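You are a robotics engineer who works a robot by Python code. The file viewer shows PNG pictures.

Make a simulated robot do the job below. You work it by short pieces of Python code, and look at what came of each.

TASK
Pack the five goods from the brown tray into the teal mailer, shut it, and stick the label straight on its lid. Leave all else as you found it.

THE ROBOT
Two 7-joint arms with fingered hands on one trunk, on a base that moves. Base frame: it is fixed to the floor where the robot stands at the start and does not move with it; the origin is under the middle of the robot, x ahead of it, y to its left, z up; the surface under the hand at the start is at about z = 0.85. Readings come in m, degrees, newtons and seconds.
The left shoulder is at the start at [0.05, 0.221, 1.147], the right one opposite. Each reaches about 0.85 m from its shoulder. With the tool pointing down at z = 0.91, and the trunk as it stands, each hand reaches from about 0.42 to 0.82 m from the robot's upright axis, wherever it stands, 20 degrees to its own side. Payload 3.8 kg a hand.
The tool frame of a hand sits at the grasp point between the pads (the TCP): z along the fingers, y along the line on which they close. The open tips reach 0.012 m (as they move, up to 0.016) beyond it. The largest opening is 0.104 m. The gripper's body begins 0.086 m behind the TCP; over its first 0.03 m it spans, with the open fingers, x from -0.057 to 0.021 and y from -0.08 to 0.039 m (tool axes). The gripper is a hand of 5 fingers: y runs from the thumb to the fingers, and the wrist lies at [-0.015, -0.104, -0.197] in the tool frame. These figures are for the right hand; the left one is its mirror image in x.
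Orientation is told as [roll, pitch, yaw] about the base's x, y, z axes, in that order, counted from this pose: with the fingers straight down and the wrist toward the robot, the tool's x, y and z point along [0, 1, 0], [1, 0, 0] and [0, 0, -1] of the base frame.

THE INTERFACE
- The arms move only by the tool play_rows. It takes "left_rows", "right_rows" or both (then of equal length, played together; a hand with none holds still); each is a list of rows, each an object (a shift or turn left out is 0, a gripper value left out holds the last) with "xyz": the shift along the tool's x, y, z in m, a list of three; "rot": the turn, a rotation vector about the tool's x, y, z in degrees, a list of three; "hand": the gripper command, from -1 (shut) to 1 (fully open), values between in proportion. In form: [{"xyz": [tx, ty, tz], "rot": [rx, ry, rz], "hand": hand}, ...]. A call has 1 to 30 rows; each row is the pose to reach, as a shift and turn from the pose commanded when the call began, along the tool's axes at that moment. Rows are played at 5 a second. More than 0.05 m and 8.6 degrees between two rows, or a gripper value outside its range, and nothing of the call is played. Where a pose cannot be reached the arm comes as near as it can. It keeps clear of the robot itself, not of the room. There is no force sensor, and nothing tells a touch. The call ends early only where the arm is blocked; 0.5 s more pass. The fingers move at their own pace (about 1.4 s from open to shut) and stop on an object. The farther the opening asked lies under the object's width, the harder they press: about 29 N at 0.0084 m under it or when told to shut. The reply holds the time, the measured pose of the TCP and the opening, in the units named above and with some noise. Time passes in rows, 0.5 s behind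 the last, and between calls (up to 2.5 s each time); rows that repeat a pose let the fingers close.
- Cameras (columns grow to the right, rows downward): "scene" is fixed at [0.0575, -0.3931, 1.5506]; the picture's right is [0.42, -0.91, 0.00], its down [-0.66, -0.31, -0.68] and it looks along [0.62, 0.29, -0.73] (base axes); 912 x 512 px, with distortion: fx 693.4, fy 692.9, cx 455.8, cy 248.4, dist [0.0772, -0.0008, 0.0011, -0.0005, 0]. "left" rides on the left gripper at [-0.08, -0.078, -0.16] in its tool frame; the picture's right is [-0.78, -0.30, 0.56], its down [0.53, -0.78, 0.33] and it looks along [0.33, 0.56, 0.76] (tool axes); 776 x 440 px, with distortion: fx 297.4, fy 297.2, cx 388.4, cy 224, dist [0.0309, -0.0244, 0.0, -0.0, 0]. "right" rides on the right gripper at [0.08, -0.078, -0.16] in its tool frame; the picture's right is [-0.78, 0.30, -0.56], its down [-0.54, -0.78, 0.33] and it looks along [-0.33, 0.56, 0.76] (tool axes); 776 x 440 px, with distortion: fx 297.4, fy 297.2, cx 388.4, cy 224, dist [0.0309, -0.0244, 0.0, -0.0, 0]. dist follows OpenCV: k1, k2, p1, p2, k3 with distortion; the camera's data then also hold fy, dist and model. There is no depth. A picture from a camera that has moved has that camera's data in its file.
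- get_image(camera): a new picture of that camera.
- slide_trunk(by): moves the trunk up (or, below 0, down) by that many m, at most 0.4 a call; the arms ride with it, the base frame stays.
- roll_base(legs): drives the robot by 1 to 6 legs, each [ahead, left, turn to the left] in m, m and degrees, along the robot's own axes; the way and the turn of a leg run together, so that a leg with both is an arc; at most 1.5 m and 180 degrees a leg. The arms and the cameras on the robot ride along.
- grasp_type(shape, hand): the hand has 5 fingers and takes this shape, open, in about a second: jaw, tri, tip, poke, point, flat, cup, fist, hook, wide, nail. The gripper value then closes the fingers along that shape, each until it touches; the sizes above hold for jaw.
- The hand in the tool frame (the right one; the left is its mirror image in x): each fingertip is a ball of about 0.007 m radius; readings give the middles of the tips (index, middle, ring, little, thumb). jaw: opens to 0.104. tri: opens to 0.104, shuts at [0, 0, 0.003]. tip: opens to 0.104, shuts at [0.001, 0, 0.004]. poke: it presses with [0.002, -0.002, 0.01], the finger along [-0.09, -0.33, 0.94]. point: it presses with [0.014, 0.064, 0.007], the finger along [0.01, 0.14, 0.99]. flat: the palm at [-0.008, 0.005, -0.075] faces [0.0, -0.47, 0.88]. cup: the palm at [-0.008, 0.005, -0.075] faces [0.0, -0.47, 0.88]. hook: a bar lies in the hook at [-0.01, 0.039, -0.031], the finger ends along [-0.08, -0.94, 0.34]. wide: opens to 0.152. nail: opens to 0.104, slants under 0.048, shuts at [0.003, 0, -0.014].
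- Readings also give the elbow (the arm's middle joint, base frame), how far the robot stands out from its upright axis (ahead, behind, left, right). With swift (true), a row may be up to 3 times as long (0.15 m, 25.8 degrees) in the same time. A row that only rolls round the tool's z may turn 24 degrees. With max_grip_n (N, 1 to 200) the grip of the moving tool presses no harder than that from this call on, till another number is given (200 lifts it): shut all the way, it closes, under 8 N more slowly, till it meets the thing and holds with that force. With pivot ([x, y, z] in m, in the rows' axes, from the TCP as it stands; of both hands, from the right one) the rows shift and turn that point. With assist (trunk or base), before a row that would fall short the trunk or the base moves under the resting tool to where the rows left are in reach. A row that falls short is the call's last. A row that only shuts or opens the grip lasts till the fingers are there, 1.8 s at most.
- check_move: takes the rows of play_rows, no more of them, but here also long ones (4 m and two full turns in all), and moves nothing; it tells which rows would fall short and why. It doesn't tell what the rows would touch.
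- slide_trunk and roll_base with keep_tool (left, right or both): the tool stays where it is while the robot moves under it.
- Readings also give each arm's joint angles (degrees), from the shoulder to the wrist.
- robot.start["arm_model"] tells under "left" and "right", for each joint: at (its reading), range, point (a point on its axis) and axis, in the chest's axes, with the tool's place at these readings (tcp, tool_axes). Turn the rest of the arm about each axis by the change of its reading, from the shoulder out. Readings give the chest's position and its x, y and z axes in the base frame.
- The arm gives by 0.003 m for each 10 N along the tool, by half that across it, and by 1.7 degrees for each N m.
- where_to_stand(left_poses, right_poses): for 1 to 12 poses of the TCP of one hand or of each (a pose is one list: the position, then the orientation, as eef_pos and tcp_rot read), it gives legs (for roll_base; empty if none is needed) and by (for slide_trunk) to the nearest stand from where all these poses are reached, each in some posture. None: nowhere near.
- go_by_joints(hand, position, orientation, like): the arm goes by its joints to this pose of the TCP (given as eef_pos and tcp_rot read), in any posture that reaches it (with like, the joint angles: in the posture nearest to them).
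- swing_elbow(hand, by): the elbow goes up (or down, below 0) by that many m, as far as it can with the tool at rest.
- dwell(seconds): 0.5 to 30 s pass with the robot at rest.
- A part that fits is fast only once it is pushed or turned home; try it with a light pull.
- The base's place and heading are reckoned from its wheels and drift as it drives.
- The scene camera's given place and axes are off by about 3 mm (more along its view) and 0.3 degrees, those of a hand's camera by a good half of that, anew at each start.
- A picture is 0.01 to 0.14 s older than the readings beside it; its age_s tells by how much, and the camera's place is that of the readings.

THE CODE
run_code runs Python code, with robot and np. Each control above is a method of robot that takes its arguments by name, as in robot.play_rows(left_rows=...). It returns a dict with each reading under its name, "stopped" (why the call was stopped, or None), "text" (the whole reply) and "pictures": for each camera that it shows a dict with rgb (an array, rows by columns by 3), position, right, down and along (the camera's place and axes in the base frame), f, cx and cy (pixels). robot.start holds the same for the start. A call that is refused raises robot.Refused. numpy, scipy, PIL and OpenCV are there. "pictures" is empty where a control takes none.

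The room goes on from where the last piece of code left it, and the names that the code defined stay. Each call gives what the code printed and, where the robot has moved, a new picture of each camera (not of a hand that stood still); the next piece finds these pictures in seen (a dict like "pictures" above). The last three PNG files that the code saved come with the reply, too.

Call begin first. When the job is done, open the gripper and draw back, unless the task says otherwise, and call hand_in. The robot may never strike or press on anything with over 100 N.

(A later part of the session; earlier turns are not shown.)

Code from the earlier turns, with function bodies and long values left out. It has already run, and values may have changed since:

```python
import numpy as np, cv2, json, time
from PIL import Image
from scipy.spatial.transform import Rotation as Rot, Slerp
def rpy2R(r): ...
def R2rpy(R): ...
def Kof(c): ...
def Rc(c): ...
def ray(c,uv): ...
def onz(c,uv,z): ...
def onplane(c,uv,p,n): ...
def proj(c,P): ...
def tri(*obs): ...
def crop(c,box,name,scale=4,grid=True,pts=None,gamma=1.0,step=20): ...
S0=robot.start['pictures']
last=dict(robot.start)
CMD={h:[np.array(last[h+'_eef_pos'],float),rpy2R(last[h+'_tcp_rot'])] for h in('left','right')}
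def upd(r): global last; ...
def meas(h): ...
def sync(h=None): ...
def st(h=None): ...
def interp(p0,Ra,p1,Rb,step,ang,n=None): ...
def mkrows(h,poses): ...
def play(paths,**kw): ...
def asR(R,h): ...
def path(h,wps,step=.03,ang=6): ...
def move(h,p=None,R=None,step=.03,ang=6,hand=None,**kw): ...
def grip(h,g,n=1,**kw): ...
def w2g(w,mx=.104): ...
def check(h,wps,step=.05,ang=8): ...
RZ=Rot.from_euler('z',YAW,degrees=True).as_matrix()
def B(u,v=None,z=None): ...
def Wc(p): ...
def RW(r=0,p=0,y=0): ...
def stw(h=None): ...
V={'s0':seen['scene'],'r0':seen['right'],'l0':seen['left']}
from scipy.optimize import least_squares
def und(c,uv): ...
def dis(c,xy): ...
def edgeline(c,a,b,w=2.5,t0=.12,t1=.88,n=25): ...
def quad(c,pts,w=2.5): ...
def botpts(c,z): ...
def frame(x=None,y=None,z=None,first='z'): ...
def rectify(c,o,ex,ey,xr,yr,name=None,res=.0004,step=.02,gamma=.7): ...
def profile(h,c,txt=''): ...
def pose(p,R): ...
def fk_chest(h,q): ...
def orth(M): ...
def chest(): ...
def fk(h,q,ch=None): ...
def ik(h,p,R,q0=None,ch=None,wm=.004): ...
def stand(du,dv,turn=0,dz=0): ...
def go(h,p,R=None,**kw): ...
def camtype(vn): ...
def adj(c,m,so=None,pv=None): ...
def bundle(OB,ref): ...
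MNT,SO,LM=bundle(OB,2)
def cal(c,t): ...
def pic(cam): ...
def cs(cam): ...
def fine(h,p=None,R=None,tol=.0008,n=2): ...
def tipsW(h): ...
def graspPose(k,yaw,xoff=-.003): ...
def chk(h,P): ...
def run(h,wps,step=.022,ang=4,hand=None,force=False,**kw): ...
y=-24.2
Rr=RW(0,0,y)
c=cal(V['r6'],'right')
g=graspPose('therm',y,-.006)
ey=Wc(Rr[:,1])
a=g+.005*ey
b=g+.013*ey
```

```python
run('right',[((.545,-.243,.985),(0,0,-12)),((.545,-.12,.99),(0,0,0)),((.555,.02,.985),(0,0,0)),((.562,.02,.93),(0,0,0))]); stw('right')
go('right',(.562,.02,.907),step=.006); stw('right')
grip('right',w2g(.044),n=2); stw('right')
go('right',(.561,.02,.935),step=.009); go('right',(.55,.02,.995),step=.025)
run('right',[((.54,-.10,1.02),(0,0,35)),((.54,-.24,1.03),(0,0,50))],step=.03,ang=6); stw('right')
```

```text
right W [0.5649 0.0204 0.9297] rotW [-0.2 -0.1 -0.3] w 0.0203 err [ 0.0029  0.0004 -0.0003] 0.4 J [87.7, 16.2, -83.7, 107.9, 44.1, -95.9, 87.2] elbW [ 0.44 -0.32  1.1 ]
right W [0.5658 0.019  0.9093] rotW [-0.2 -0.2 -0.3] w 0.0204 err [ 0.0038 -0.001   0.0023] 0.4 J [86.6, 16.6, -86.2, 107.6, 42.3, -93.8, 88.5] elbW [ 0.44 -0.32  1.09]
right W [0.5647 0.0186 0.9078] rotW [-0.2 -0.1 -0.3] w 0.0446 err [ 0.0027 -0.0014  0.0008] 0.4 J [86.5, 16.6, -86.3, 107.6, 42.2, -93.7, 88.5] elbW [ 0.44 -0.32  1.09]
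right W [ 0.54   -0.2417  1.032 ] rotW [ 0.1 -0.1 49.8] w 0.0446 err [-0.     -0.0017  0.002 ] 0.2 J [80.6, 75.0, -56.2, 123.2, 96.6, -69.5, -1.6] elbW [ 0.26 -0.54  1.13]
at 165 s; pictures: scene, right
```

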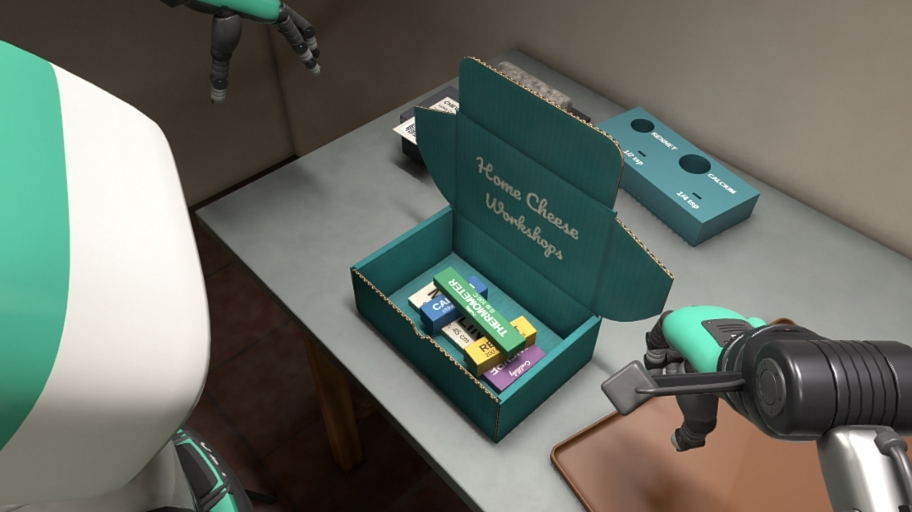

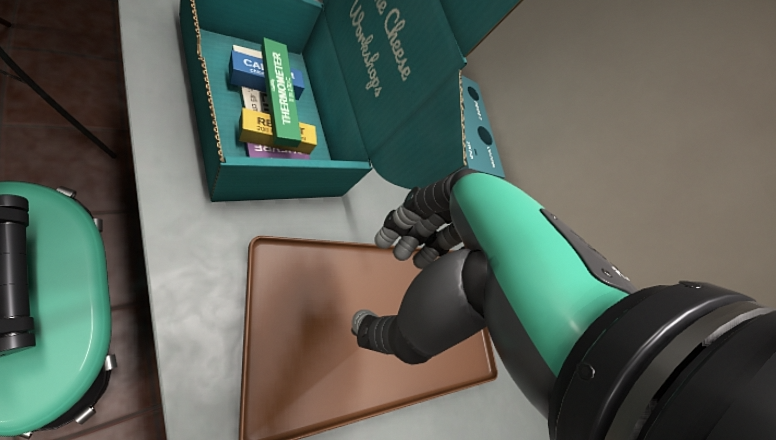

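```python
a=rectify(cal(V['s0'],'scene'),B(.637,0,0),B(0,-1,0),B(0,0,-1),(-.23,.20),(-1.19,-.91),res=.0004,step=.02)
b=rectify(cal(S0['right'],'right'),B(.637,0,0),B(0,-1,0),B(0,0,-1),(-.23,.20),(-1.19,-.91),res=.0004,step=.02)
c=rectify(cal(V['r7'],'right'),B(.637,0,0),B(0,-1,0),B(0,0,-1),(-.23,.20),(-1.19,-.91),res=.0004,step=.02)
Image.fromarray(a).save('a.png');Image.fromarray(c).save('b.png')
Image.fromarray(rectify(cal(V['l0'],'left'),B(.637,0,0),B(0,-1,0),B(0,0,-1),(-.23,.20),(-1.19,-.91),res=.0004,step=.02)).save('c.png')
```

```text
at 165 s; pictures: a.png, b.png, c.png
```

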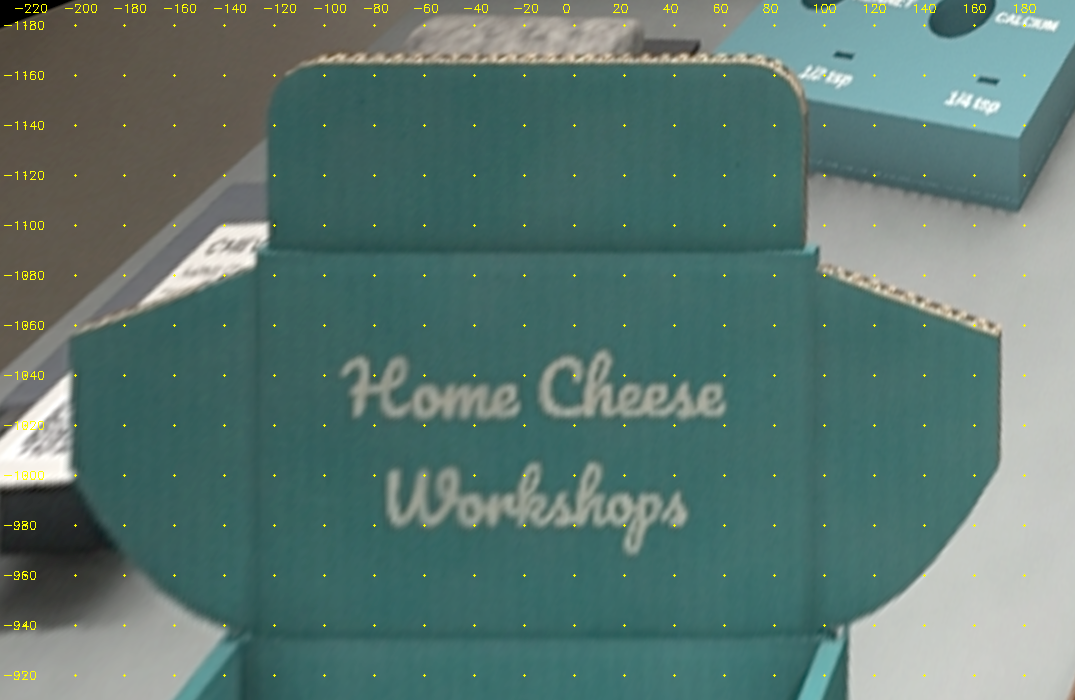

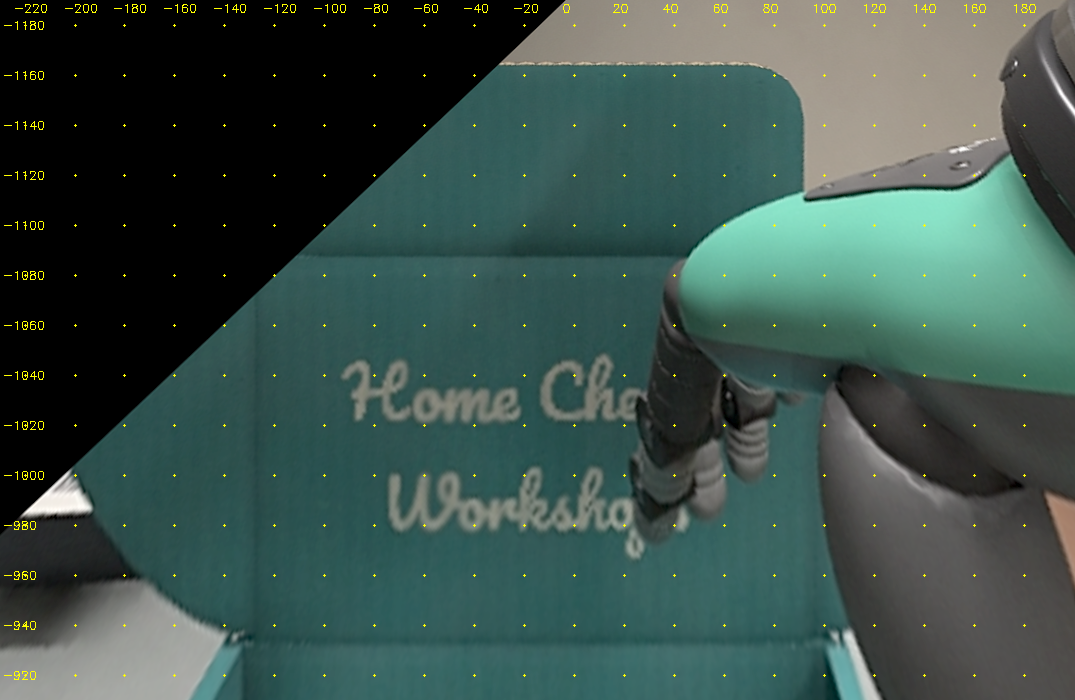

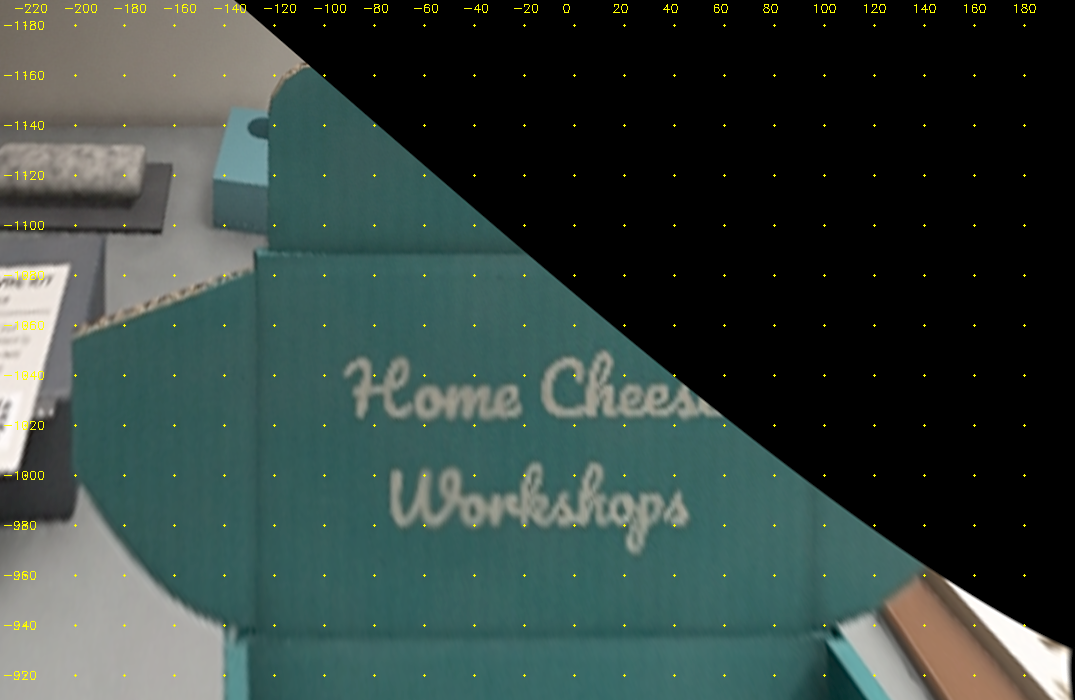

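```python
r=upd(robot.roll_base(legs=[[-.09,.064,0]])); print(r['stopped'],last['robot x, y, heading'],Wc(np.r_[last['robot x, y, heading'][:2],0])); sync(); stw()
def HS(h,yaw=0,tilt=0):
    "handshake pose: fingers point inward; yaw>0 turns them away from the robot; tilt>0 dips them"
    sg=1 if h=='right' else -1; a=np.radians(yaw); t=np.radians(tilt)
    z=np.array([np.sin(a)*np.cos(t),sg*np.cos(a)*np.cos(t),-np.sin(t)]); y=np.array([np.cos(a),-sg*np.sin(a),0])
    return RZ@frame(y=y,z=z)
VC=.016
for h,sg in (('right',-1),('left',1)):
    for u,d in((.50,.28),(.60,.19),(.50,.09)):
        q,e,mg,pts=ik(h,B(u,VC+sg*d,1.02),HS(h,10,10)); print(h,q.round(0),round(e,4),round(mg),Wc(pts[3]).round(2),Wc(pts[5]).round(2))
    print(check(h,[(B(.48,VC+sg*.27,1.04),HS(h,10,10)),(B(.6,VC+sg*.19,1.02),HS(h,10,10)),(B(.5,VC+sg*.09,1.02),HS(h,10,10))]).split('\n')[0])
```

```text
None [0.0174, 0.0082, -21.3] [0.0131 0.0141 0.    ]
left W [0.4292 0.3944 1.0813] rotW [ -0.2  -0.1 -10. ] w 0.099 err [0. 0. 0.] 0.0 J [70.3, 102.9, -41.7, 121.5, 98.4, -68.3, 13.3] elbW [0.02 0.52 1.19]
right W [ 0.4524 -0.1772  1.0317] rotW [ 0.1  0.1 49.7] w 0.0446 err [0. 0. 0.] 0.0 J [80.7, 74.8, -56.3, 123.3, 96.3, -69.7, -1.3] elbW [ 0.16 -0.48  1.13]
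right [ 142.  104. -145.  113.  163.  -27.   -7.] 0.0005 1 [ 0.04 -0.49  1.09] [ 0.36 -0.44  1.04]
right [ 23.  38.  -2. 102.  90. -45.  39.] 0.0001 42 [ 0.15 -0.38  0.93] [ 0.46 -0.35  1.04]
right [  8.  42.  -7. 129.  64. -33.  68.] 0.0001 15 [ 0.09 -0.4   0.93] [ 0.36 -0.25  1.04]
every row is in reach
left [ 143.  103. -146.  112.  163.  -28.   -6.] 0.0039 1 [0.04 0.52 1.1 ] [0.36 0.47 1.04]
left [ 25.  38.  -3. 101.  91. -45.  38.] 0.0002 43 [0.15 0.41 0.93] [0.46 0.38 1.04]
left [  89.   77. -101.  128.  133.   11.   29.] 0.0003 16 [0.15 0.51 1.13] [0.36 0.28 1.04]
left hand would fall short: row 2, 3 (row 2: joint 3, 5 at its end (1 is at the shoulder); short by 0.119 m and 0.0 degrees; another posture of the arm reaches the last pose; with assist the robot looks for a place from which the rows are in reach)
at 167 s; pictures: scene, right, left
```

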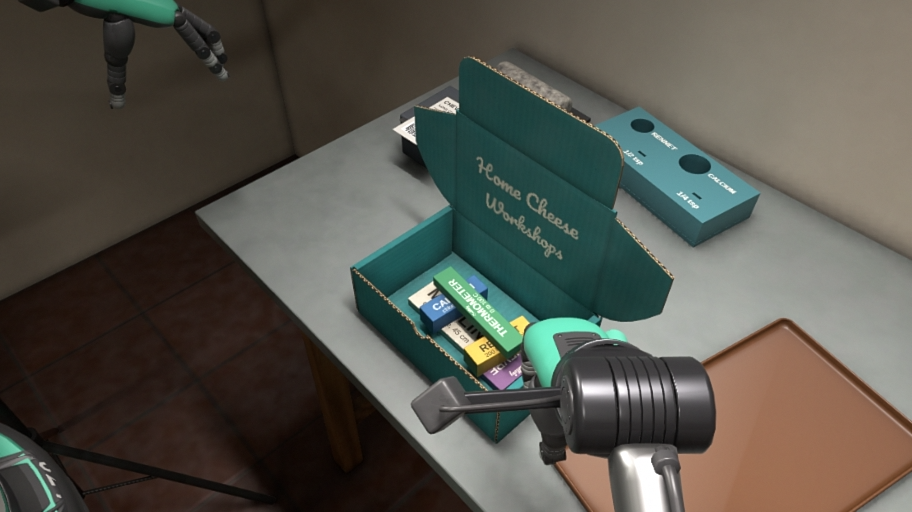

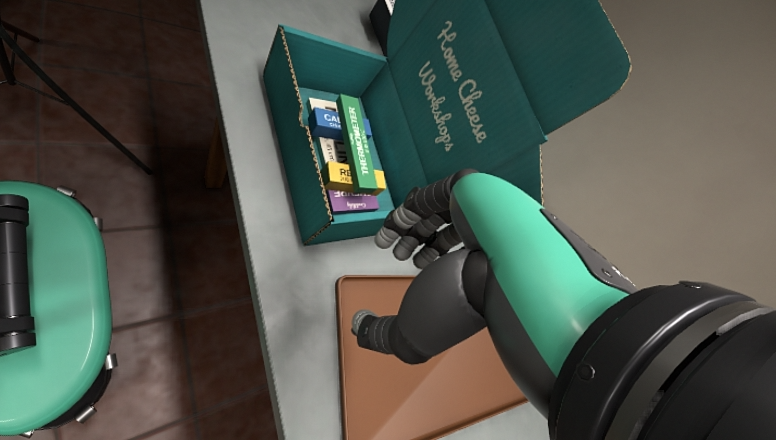

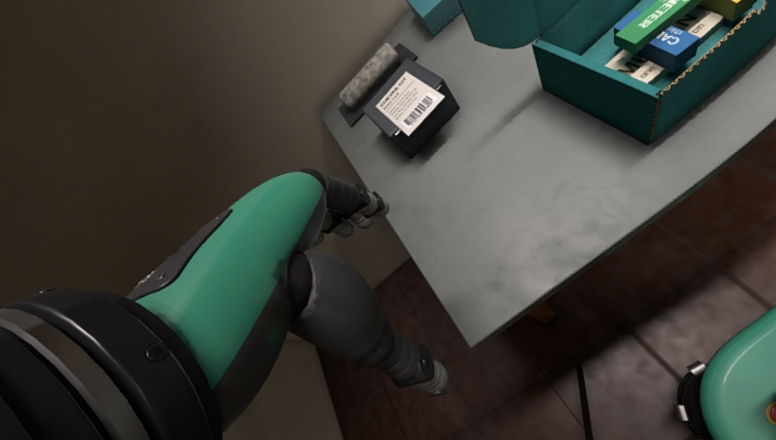

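```python
def over(c,keys,box,name,scale=3,**kw): return crop(c,box,name,scale,pts=proj(c,[LM[k] for k in keys]),**kw)
bk=['FLt','FRt','FRb','FLb','BLt','BRt','BRb','lidR','lidL','wL1','wL2','wR2']+[('label',i) for i in range(4)]
V['r8']=robot.get_image(camera='right')['pictures']['right']; V['l4']=robot.get_image(camera='left')['pictures']['left']
over(cal(V['r8'],'right'),bk,(240,0,580,260),'a.png',4); over(cal(V['l4'],'left'),bk,(340,0,720,180),'b.png',4)
run('right',[((.45,-.27,1.06),(0,0,50))]); run('left',[((.45,.30,1.07),(0,0,-50))])
for h in ('right','left'):
    r=upd(robot.swing_elbow(hand=h,by=-.15)); print(r['stopped']); sync(h)
stw()
for h,sg in (('right',-1),('left',1)):
    print(check(h,[(B(.50,VC+sg*.26,1.05),HS(h,10,10)),(B(.6,VC+sg*.19,1.02),HS(h,10,10)),(B(.5,VC+sg*.09,1.02),HS(h,10,10))]).split('\n')[0])
```

```text
None
None
left W [0.4502 0.3013 1.069 ] rotW [  0.    0.  -49.8] w 0.099 err [0. 0. 0.] 0.0 J [46.3, 40.8, 7.1, 114.3, 77.5, -114.8, -15.8] elbW [0.22 0.43 0.99]
right W [ 0.4486 -0.2695  1.0597] rotW [-0.1  0.  50.2] w 0.0447 err [-0.0004  0.0001  0.0004] 0.2 J [41.7, 47.9, 6.5, 116.0, 82.3, -108.2, -15.1] elbW [ 0.2  -0.42  1.  ]
every row is in reach
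every row is in reach
at 175 s; pictures: scene, right, left, a.png, b.png
```

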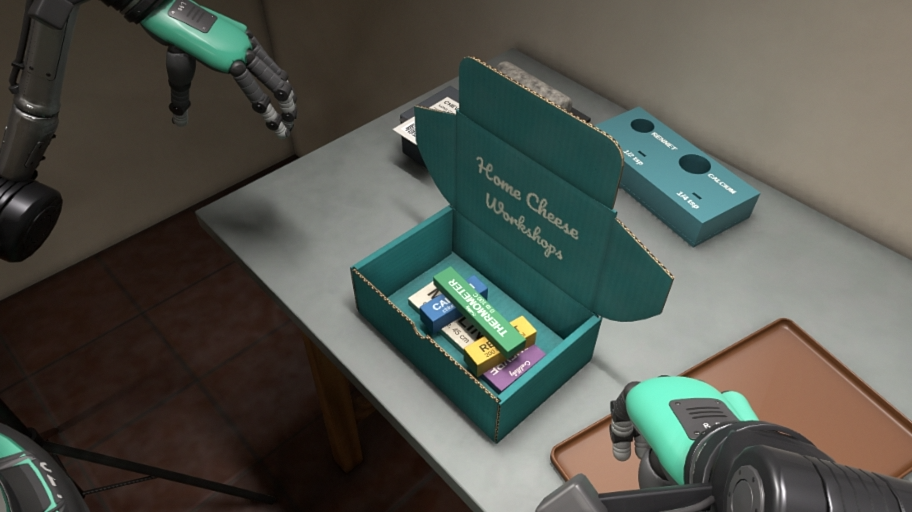

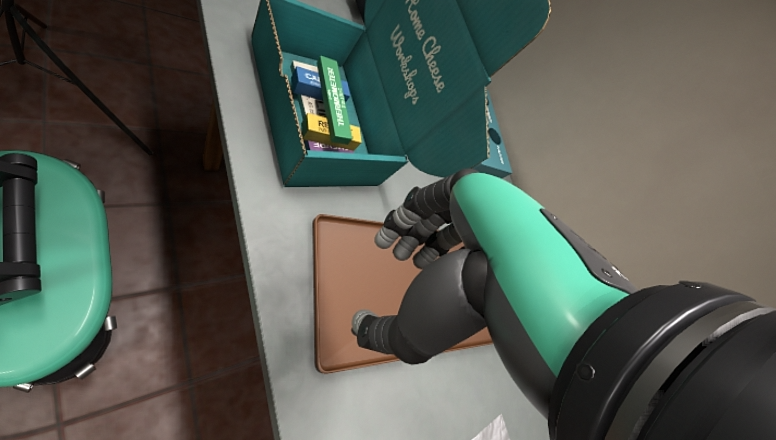

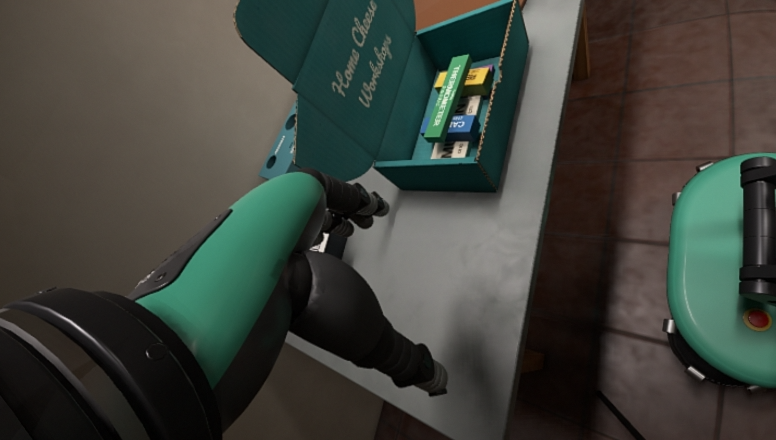

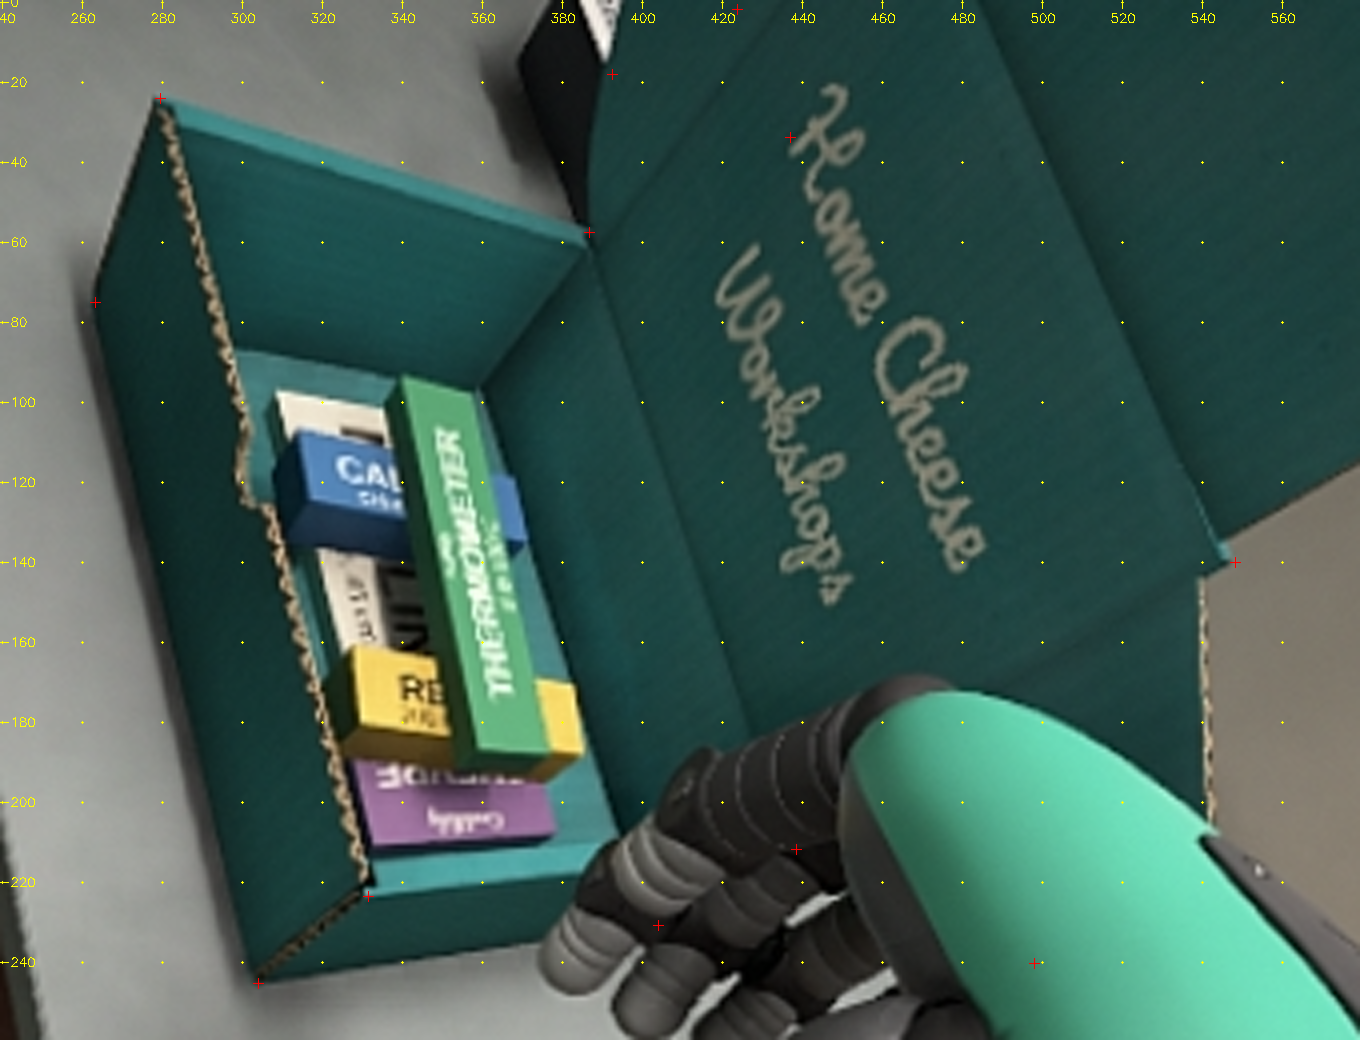

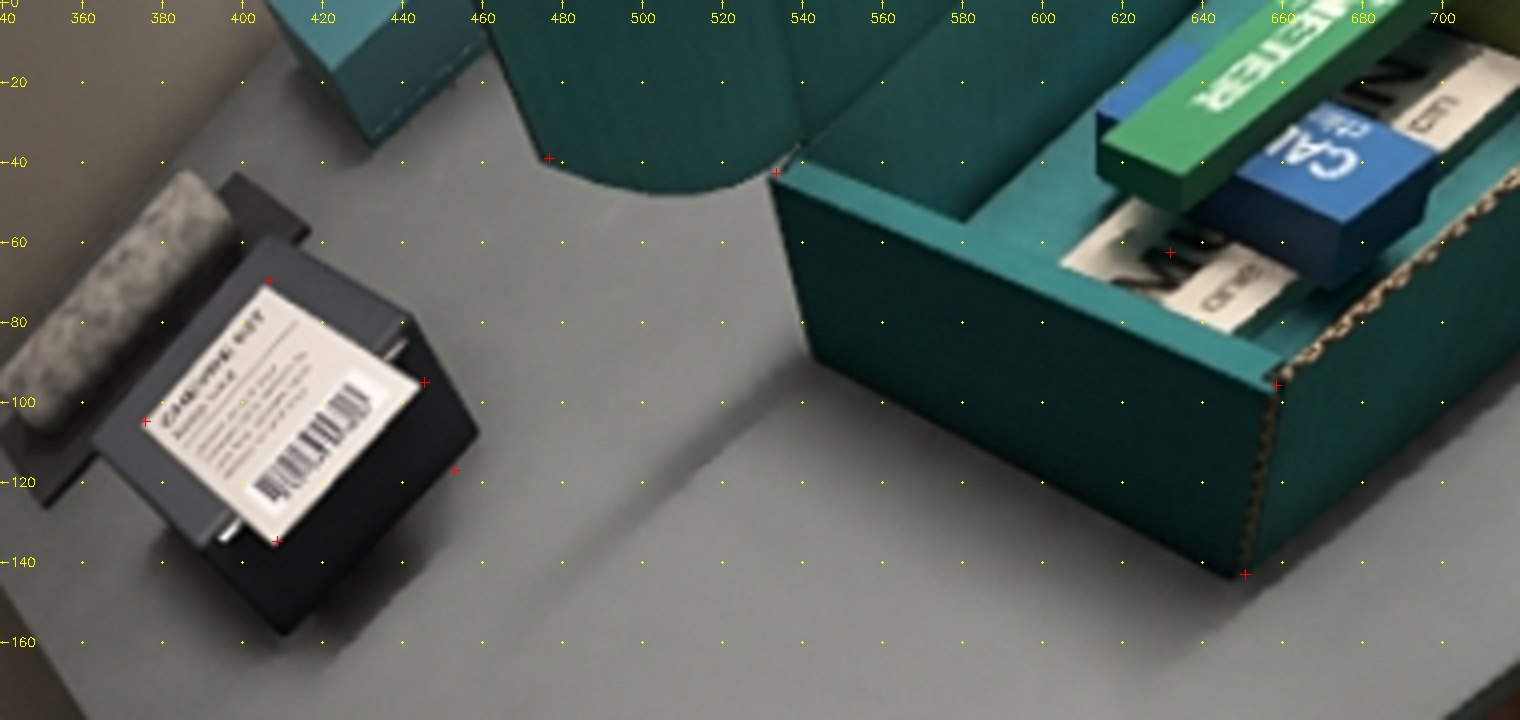

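```python
BOX=dict(uh=.6365,zh=.935,vc=.016,yaw=0.,L=.1545,hw=.1123,T=.075,thw=.107)
WING=np.array([(0,.002),(.012,.005),(.03,.014),(.05,.033),(.074,.067),(.074,.121),(0,.148)])
def bx(P,b=None):
    "box coords (a: from hinge toward robot, v from the middle, z from hinge) -> W"
    b=b or BOX; P=np.atleast_2d(P); Q=Rot.from_euler('z',b['yaw'],degrees=True).as_matrix()
    return (np.c_[-P[:,0],P[:,1],P[:,2]]@Q.T+[b['uh'],b['vc'],b['zh']]).squeeze()
def lidp(th,s,v,n=0,b=None):
    "th: lid angle over the rim (90 upright, 0 shut); n: along the lid's inner normal"
    t=np.radians(th); return bx([s*np.cos(t)+n*np.sin(t),v,s*np.sin(t)-n*np.cos(t)],b)
def wingp(th,ph,sg,d,s,o=0,b=None):
    f=np.radians(ph); return lidp(th,s,sg*(BOX['hw']+d*np.cos(f)+o*np.sin(f)),d*np.sin(f)-o*np.cos(f),b)
def tuckp(th,ta,d,v,o=0,b=None):
    f=np.radians(ta); return lidp(th,BOX['L']+d*np.cos(f)+o*np.sin(f),v,d*np.sin(f)-o*np.cos(f),b)
def model(th,pl,pr,ta,b=None):
    L,hw,T,w=BOX['L'],BOX['hw'],BOX['T'],BOX['thw']; out={}
    out['lid']=[lidp(th,s,v,0,b) for s,v in[(0,hw),(L,hw),(L,-hw),(0,-hw)]]
    out['wl']=[wingp(th,pl,1,d,s,0,b) for d,s in WING]; out['wr']=[wingp(th,pr,-1,d,s,0,b) for d,s in WING]
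    out['tk']=[tuckp(th,ta,d,v,0,b) for d,v in[(0,w),(T-.02,w),(T-.006,w-.006),(T,w-.02),(T,-w+.02),(T-.006,-w+.006),(T-.02,-w),(0,-w)]]
    out['rim']=[bx([a,v,z],b) for a,v,z in[(-.002,.124,0),(.1573,.124,0),(.1573,.124,-.082),(.1573,-.124,-.082),(.1573,-.124,0),(.1573,.124,0),(.1573,-.124,0),(-.002,-.124,0),(-.002,-.124,-.082),(.1573,-.124,-.082)]]
    return out
def draw(c,ang,box,name=None,scale=3,gamma=.75,b=None,extra=None):
    im=crop(c,box,'_t.png' ,scale,gamma=gamma) if False else None
    x0,y0,x1,y1=box; s=c['rgb'][y0:y1,x0:x1]; s=(255*(s/255.)**gamma).astype(np.uint8); s=cv2.resize(s,None,fx=scale,fy=scale,interpolation=cv2.INTER_CUBIC).copy()
    for x in range((x0+19)//20*20,x1,20): X=int((x-x0+.5)*scale); cv2.line(s,(X,0),(X,8),(255,255,0),1); cv2.putText(s,str(x),(X-12,22),0,.4,(255,255,0),1)
    for y in range((y0+19)//20*20,y1,20): Y=int((y-y0+.5)*scale); cv2.line(s,(0,Y),(8,Y),(255,255,0),1); cv2.putText(s,str(y),(10,Y+4),0,.4,(255,255,0),1)
    if ang is not None:
      for k,pts in model(*ang,b=b).items():
        pts=np.array(pts); D=np.vstack([np.linspace(pts[i],pts[i+1],max(2,int(np.linalg.norm(pts[i]-pts[i+1])/.004)),endpoint=False) for i in range(len(pts)-1)]+[pts[-1:]])@RZ.T
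        X=(D-c['position'])@Rc(c); ok=(X[:,2]>.01)&((X[:,0]**2+X[:,1]**2)<2.6*X[:,2]**2)
        if ok.sum()>1:
            for p in proj(c,D[ok]): cv2.circle(s,(int((p[0]-x0+.5)*scale),int((p[1]-y0+.5)*scale)),1,{'rim':(255,160,0),'tk':(255,0,255)}.get(k,(255,40,40)),-1)
    if name: Image.fromarray(s).save(name)
    return s
def both(wl,wr,step=.022,ang=4,hand=None,check_=True,**kw):
    "wl, wr: equal-length lists of (W position, R)"
    PL=[];PR=[];a=CMD['left'];b=CMD['right']
    for l,r in zip(wl,wr):
        l=(B(l[0]),l[1]);r=(B(r[0]),r[1]); n=max(len(interp(*a,*l,step,ang)),len(interp(*b,*r,step,ang)))
        PL+=interp(*a,*l,step,ang,n);PR+=interp(*b,*r,step,ang,n);a=l;b=r
    if check_ and not(chk('left',PL)&chk('right',PR)): return False
    if hand is not None: PL=[q+(hand,) for q in PL];PR=[q+(hand,) for q in PR]
    return play({'left':PL,'right':PR},**kw)
both([((.52,VC+.25,1.04),HS('left',10,10))],[((.52,VC-.25,1.04),HS('right',10,10))],ang=5,hand=1); stw()
draw(pic('scene'),(90,0,0,0),(330,40,700,460),'a.png',2.5)
```

```text
left W [0.5195 0.2652 1.0408] rotW [-80.1   0.    9.8] w 0.099 err [-0.0005 -0.0008  0.0008] 0.2 J [14.2, 23.4, 23.8, 112.8, 85.6, -69.1, 37.7] elbW [0.12 0.36 0.89]
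right W [ 0.5192 -0.2332  1.0408] rotW [ 80.   -0.1 -10.3] w 0.0968 err [-0.0008  0.0008  0.0008] 0.3 J [13.5, 22.0, 25.3, 114.3, 84.0, -69.6, 38.4] elbW [ 0.12 -0.33  0.88]
at 179 s; pictures: scene, right, left, a.png
```

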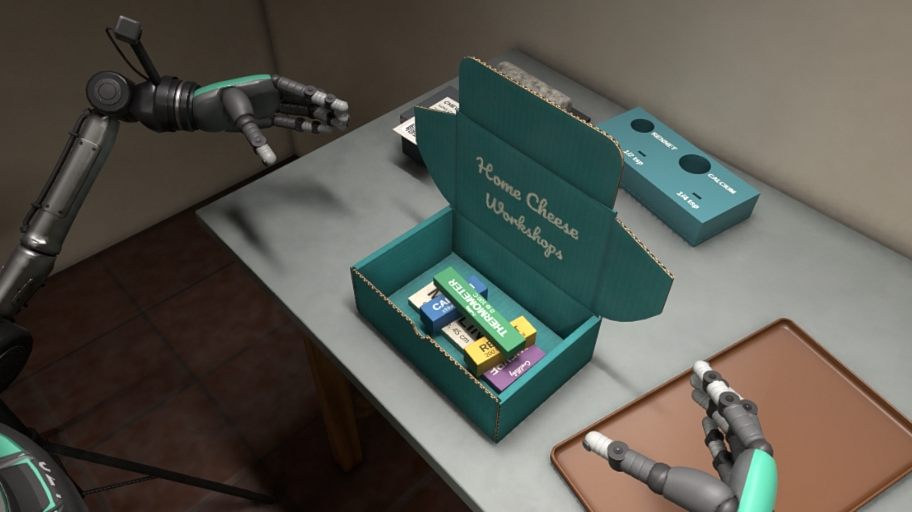

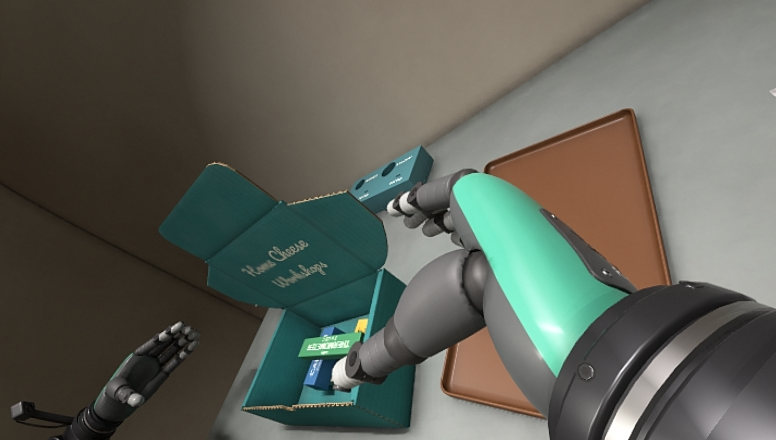

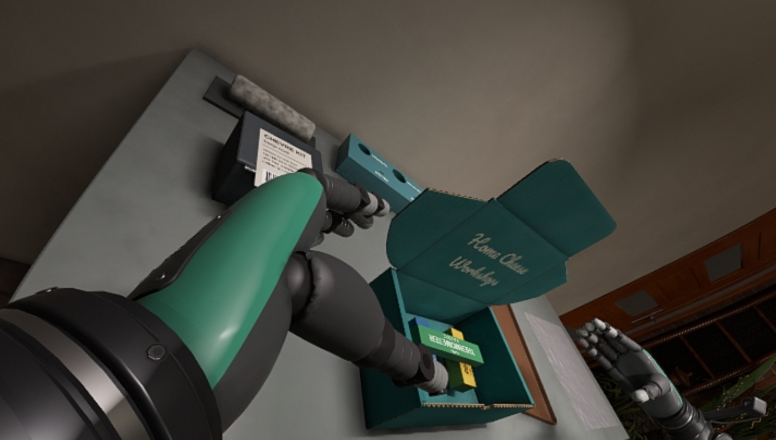

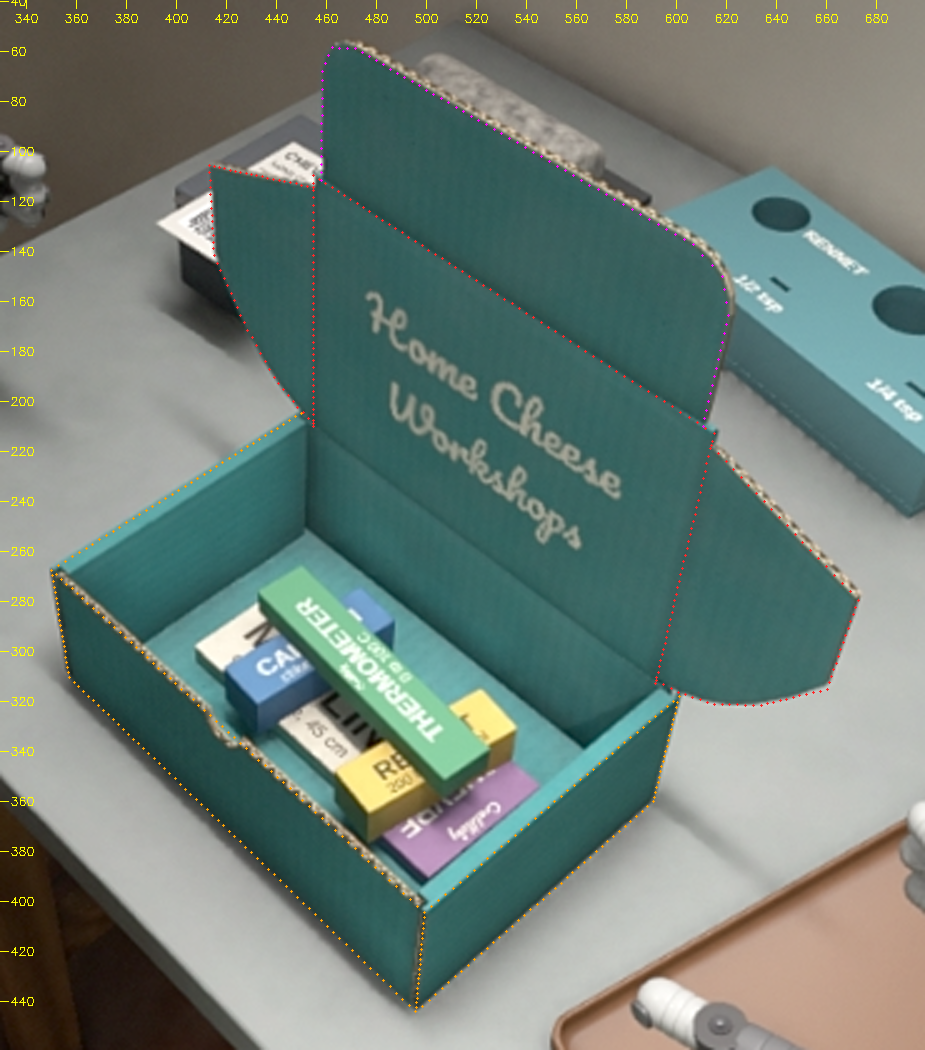

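```python
SG={'left':1,'right':-1}
def tipoff(h):
    f=np.array(last[h+'_fingertips']); return (f[0]+f[1])/2
def tcp_for(h,pt,R,off=None): return np.array(pt)-Wc(R@(tipoff(h) if off is None else np.array(off)))
def wingpose(h,th,ph,d=.056,s=.085,o=.009,R=None):
    R=HS(h,10,10) if R is None else R
    return (tcp_for(h,wingp(th,ph,SG[h],d,s,o),R),R)
h='right'
run(h,[wingpose(h,90,0,d=.11,o=-.02),wingpose(h,90,0,d=.105,o=.022),wingpose(h,90,0,d=.056,o=.022)],step=.015); stw(h); print(tipsW(h))
run(h,[wingpose(h,90,p) for p in range(0,46,5)],step=.008); stw(h)
draw(pic('scene'),(90,0,45,0),(330,40,760,460),'a.png',2.5)
```

```text
right W [ 0.6022 -0.1456  1.0243] rotW [ 79.9  -0.2 -10.2] w 0.0968 err [ 0.0019 -0.0006  0.0009] 0.3 J [25.3, 16.9, 7.9, 104.0, 71.4, -59.7, 39.7] elbW [ 0.17 -0.3   0.89]
[[ 0.6599 -0.1515  1.0292]
 [ 0.6609 -0.1546  1.0131]
 [ 0.6598 -0.1593  0.9974]
 [ 0.651  -0.1789  0.986 ]
 [ 0.5429 -0.1328  1.0243]]
right W [ 0.547  -0.1343  1.0239] rotW [ 79.9  -0.1 -10.3] w 0.0967 err [0.002  0.0007 0.0005] 0.3 J [15.0, 16.6, 10.5, 117.1, 70.3, -60.0, 43.7] elbW [ 0.13 -0.3   0.87]
at 187 s; pictures: scene, right, a.png
```

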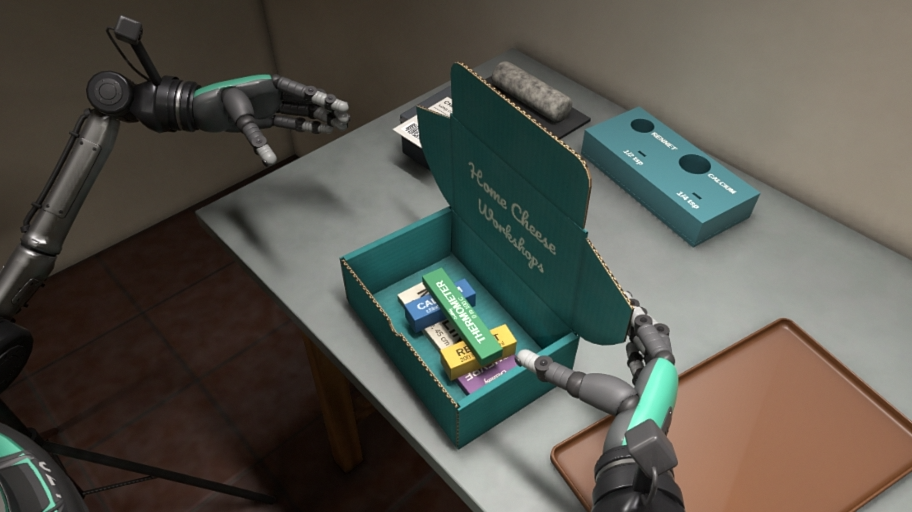

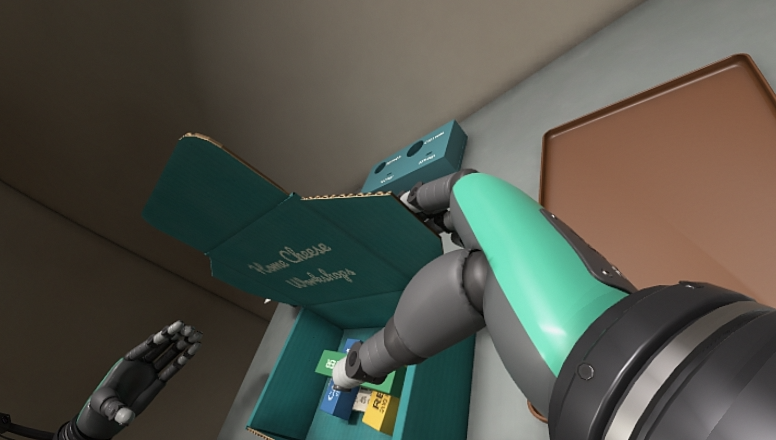

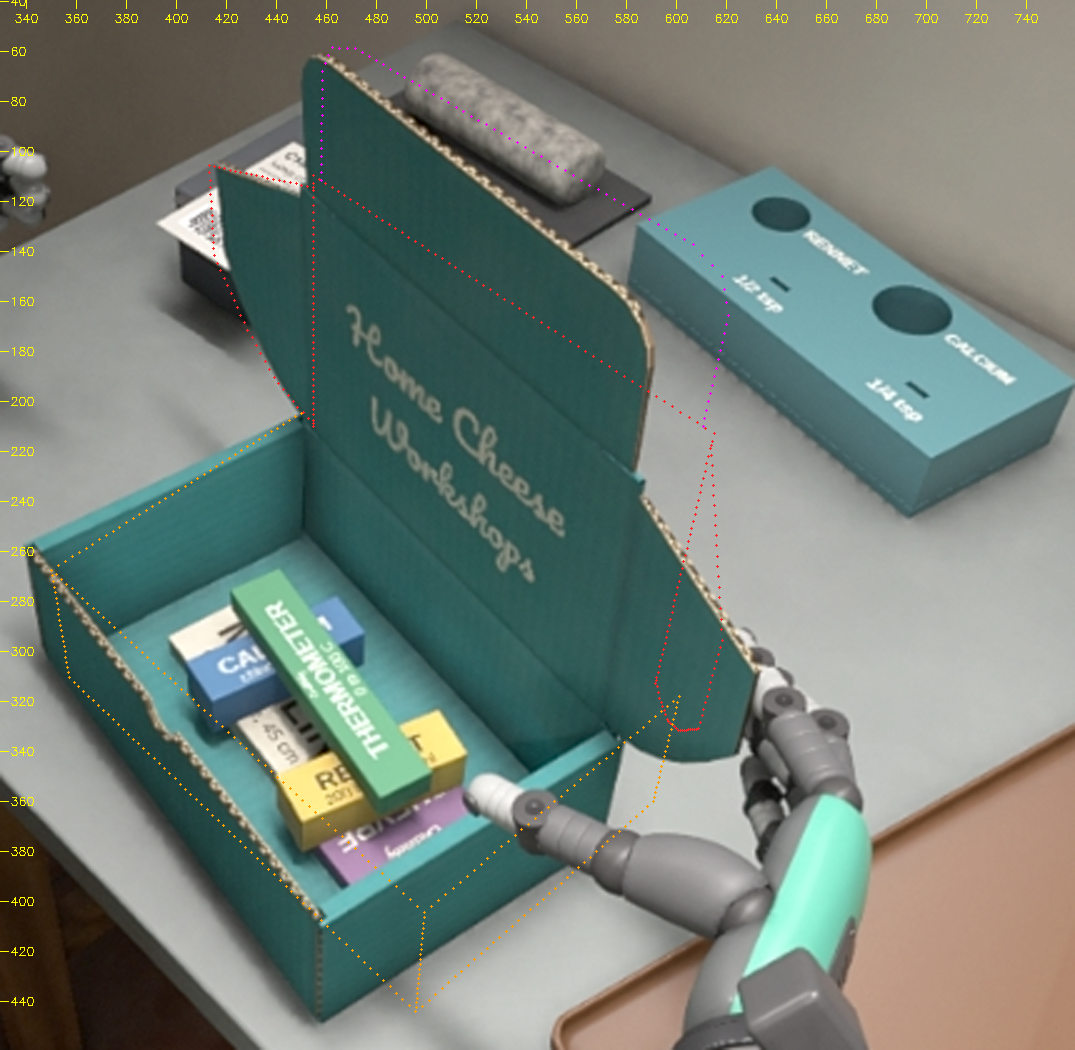

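```python
def feat(k,ang,b):
    th,pl,pr,ta=ang; L,hw,T,w=BOX['L'],BOX['hw'],BOX['T'],BOX['thw']
    d={'FLt':lambda:bx([.1573,.124,0],b),'FRt':lambda:bx([.1573,-.124,0],b),'FLb':lambda:bx([.1573,.123,-.0815],b),'FRb':lambda:bx([.1573,-.123,-.0815],b),
     'BLt':lambda:bx([-.002,.124,0],b),'BRt':lambda:bx([-.002,-.124,0],b),'BRb':lambda:bx([-.002,-.124,-.0815],b),'BLb':lambda:bx([-.002,.124,-.0815],b),
     'lidR':lambda:lidp(th,L,-hw,-.002,b),'lidL':lambda:lidp(th,L,hw,-.001,b),
     'wL1':lambda:wingp(th,pl,1,.074,.121,0,b),'wL2':lambda:wingp(th,pl,1,.074,.067,0,b),'wR1':lambda:wingp(th,pr,-1,.074,.121,0,b),'wR2':lambda:wingp(th,pr,-1,.074,.067,0,b),
     'tL':lambda:tuckp(th,ta,T-.006,w-.006,0,b),'tR':lambda:tuckp(th,ta,T-.006,-w+.006,0,b)}
    return d[k]()
ANG=[90,0,0,0]
def fitbox(obs,upd_=True,ang0=None):
    global ANG
    a0=np.array(ang0 or ANG,float); x0=np.r_[BOX['uh'],BOX['vc'],BOX['yaw'],a0]
    def mk(x): b=dict(BOX); b.update(uh=x[0],vc=x[1],yaw=x[2]); return b
    def f(x): return np.r_[np.concatenate([proj(c,B(feat(k,x[3:],mk(x))))-uv for c,d in obs for k,uv in d.items()]),(x-x0)*np.r_[3,3,.005,.002,.002,.002,.002]]
    r=least_squares(f,x0,x_scale=np.r_[.001,.001,1,1,1,1,1]); print('uh %.4f vc %.4f yaw %.1f | lid %.1f wL %.1f wR %.1f tuck %.1f'%tuple(r.x),'max res',np.abs(r.fun).max().round(1))
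    if upd_: BOX.update(mk(r.x)); ANG=list(r.x[3:])
    return r.x
fitbox([(cs('scene'),{'FLt':(341,258),'FRt':(458,410),'FRb':(457.5,449),'BRt':(577.5,336),'BLt':(449,205.5),'lidR':(587,231),'wR1':(632.5,307),'wR2':(625,340),'wL1':(416,106)})])
p=Wc(CMD['right'][0]); go('right',p+[.02,-.005,0],step=.005); go('right',p+[.03,-.07,0],step=.015); stw('right')
draw(pic('scene'),ANG,(330,40,760,460),'a.png',2.5)
```

```text
uh 0.6178 vc 0.0170 yaw -7.9 | lid 87.7 wL -0.9 wR 3.0 tuck 0.0 max res 1.8
right W [ 0.5757 -0.2044  1.0236] rotW [ 79.9  -0.2 -10.2] w 0.0958 err [0.0007 0.0006 0.0002] 0.3 J [21.2, 20.8, 16.4, 105.0, 79.5, -64.8, 35.8] elbW [ 0.15 -0.32  0.89]
at 191 s; pictures: scene, right, a.png
```

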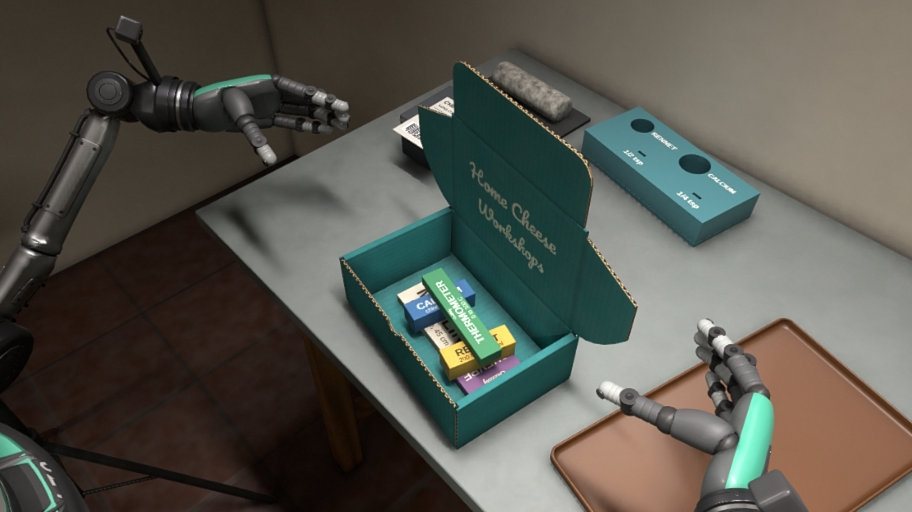

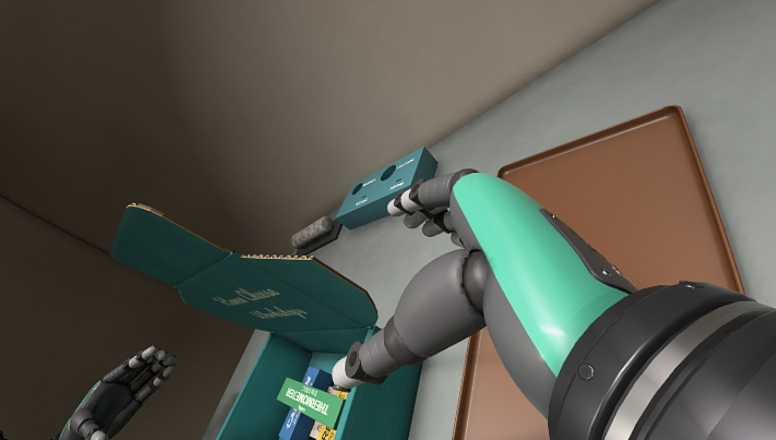

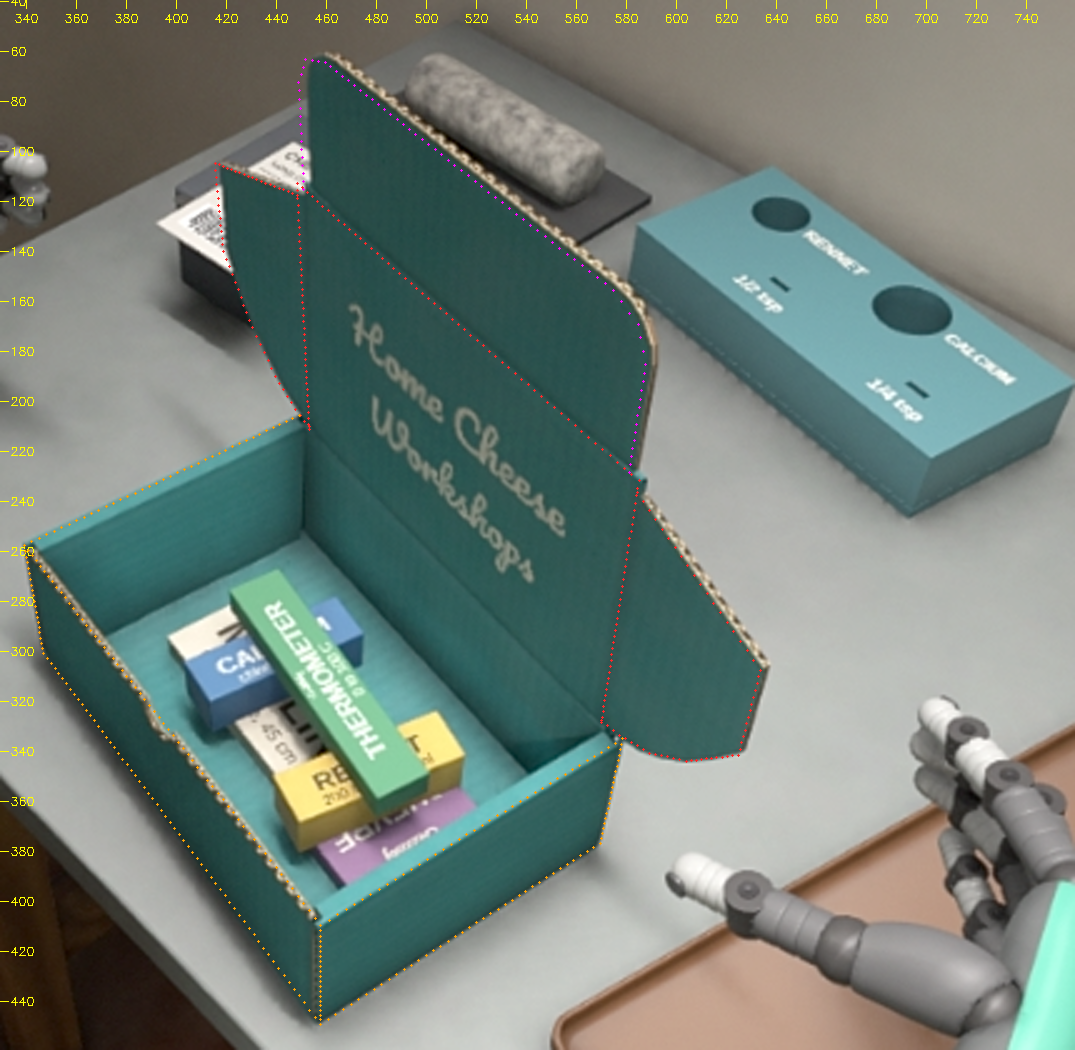

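```python
fitbox([(cs('scene'),{'FLt':(341,258),'FRt':(458,410),'FRb':(457.5,449),'BRt':(577.5,336),'BLt':(449,205.5),'lidR':(587.5,230.5),'wR1':(636.5,305),'wR2':(627.5,339),'wL1':(417,105.3),'lidL':(451,114)})])
def holdpose(h,z,vrel=.015,roll=35,b=None,a=.1558):
    b=b or BOX; return (bx([a,SG[h]*vrel,z-.935],b),RW(-SG[h]*roll,0,b['yaw']))
h='left'
for z in (.98,.918):
    p,R=holdpose(h,z); q,e,mg,pts=ik(h,B(p),R); print(p,q.round(0),e,mg,Wc(pts[3]))
ok=run(h,[((.47,.17,1.02),RW(-50,0,0)),holdpose(h,.99),holdpose(h,.955)],hand=w2g(.034)); fine(h); stw(h); print(tipsW(h))
```

```text
uh 0.6177 vc 0.0166 yaw -8.0 | lid 88.1 wL -1.2 wR 0.4 tuck 0.0 max res 1.7
[0.4655 0.0531 0.98  ] [ 61.  56. -53. 129.  60. -59.  71.] 6.268918618997295e-05 15.167744749568982 [0.2148 0.465  1.0511]
[0.4655 0.0531 0.918 ] [ 43.  51. -45. 127.  51. -58.  64.] 7.105664744650971e-05 17.046987112361577 [0.1891 0.4493 0.994 ]
left W [0.4652 0.0529 0.9559] rotW [-35.1  -0.1  -8.1] w 0.0341 err [-0.0003 -0.0002  0.0009] 0.2 J [31.1, 32.3, -23.9, 128.4, 47.4, -78.2, 52.0] elbW [0.18 0.38 0.93]
[[0.4876 0.0423 0.9559]
 [0.4898 0.0549 0.9465]
 [0.4933 0.0713 0.9407]
 [0.4973 0.0899 0.9416]
 [0.4401 0.0547 0.9533]]
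at 198 s; pictures: scene, left
```

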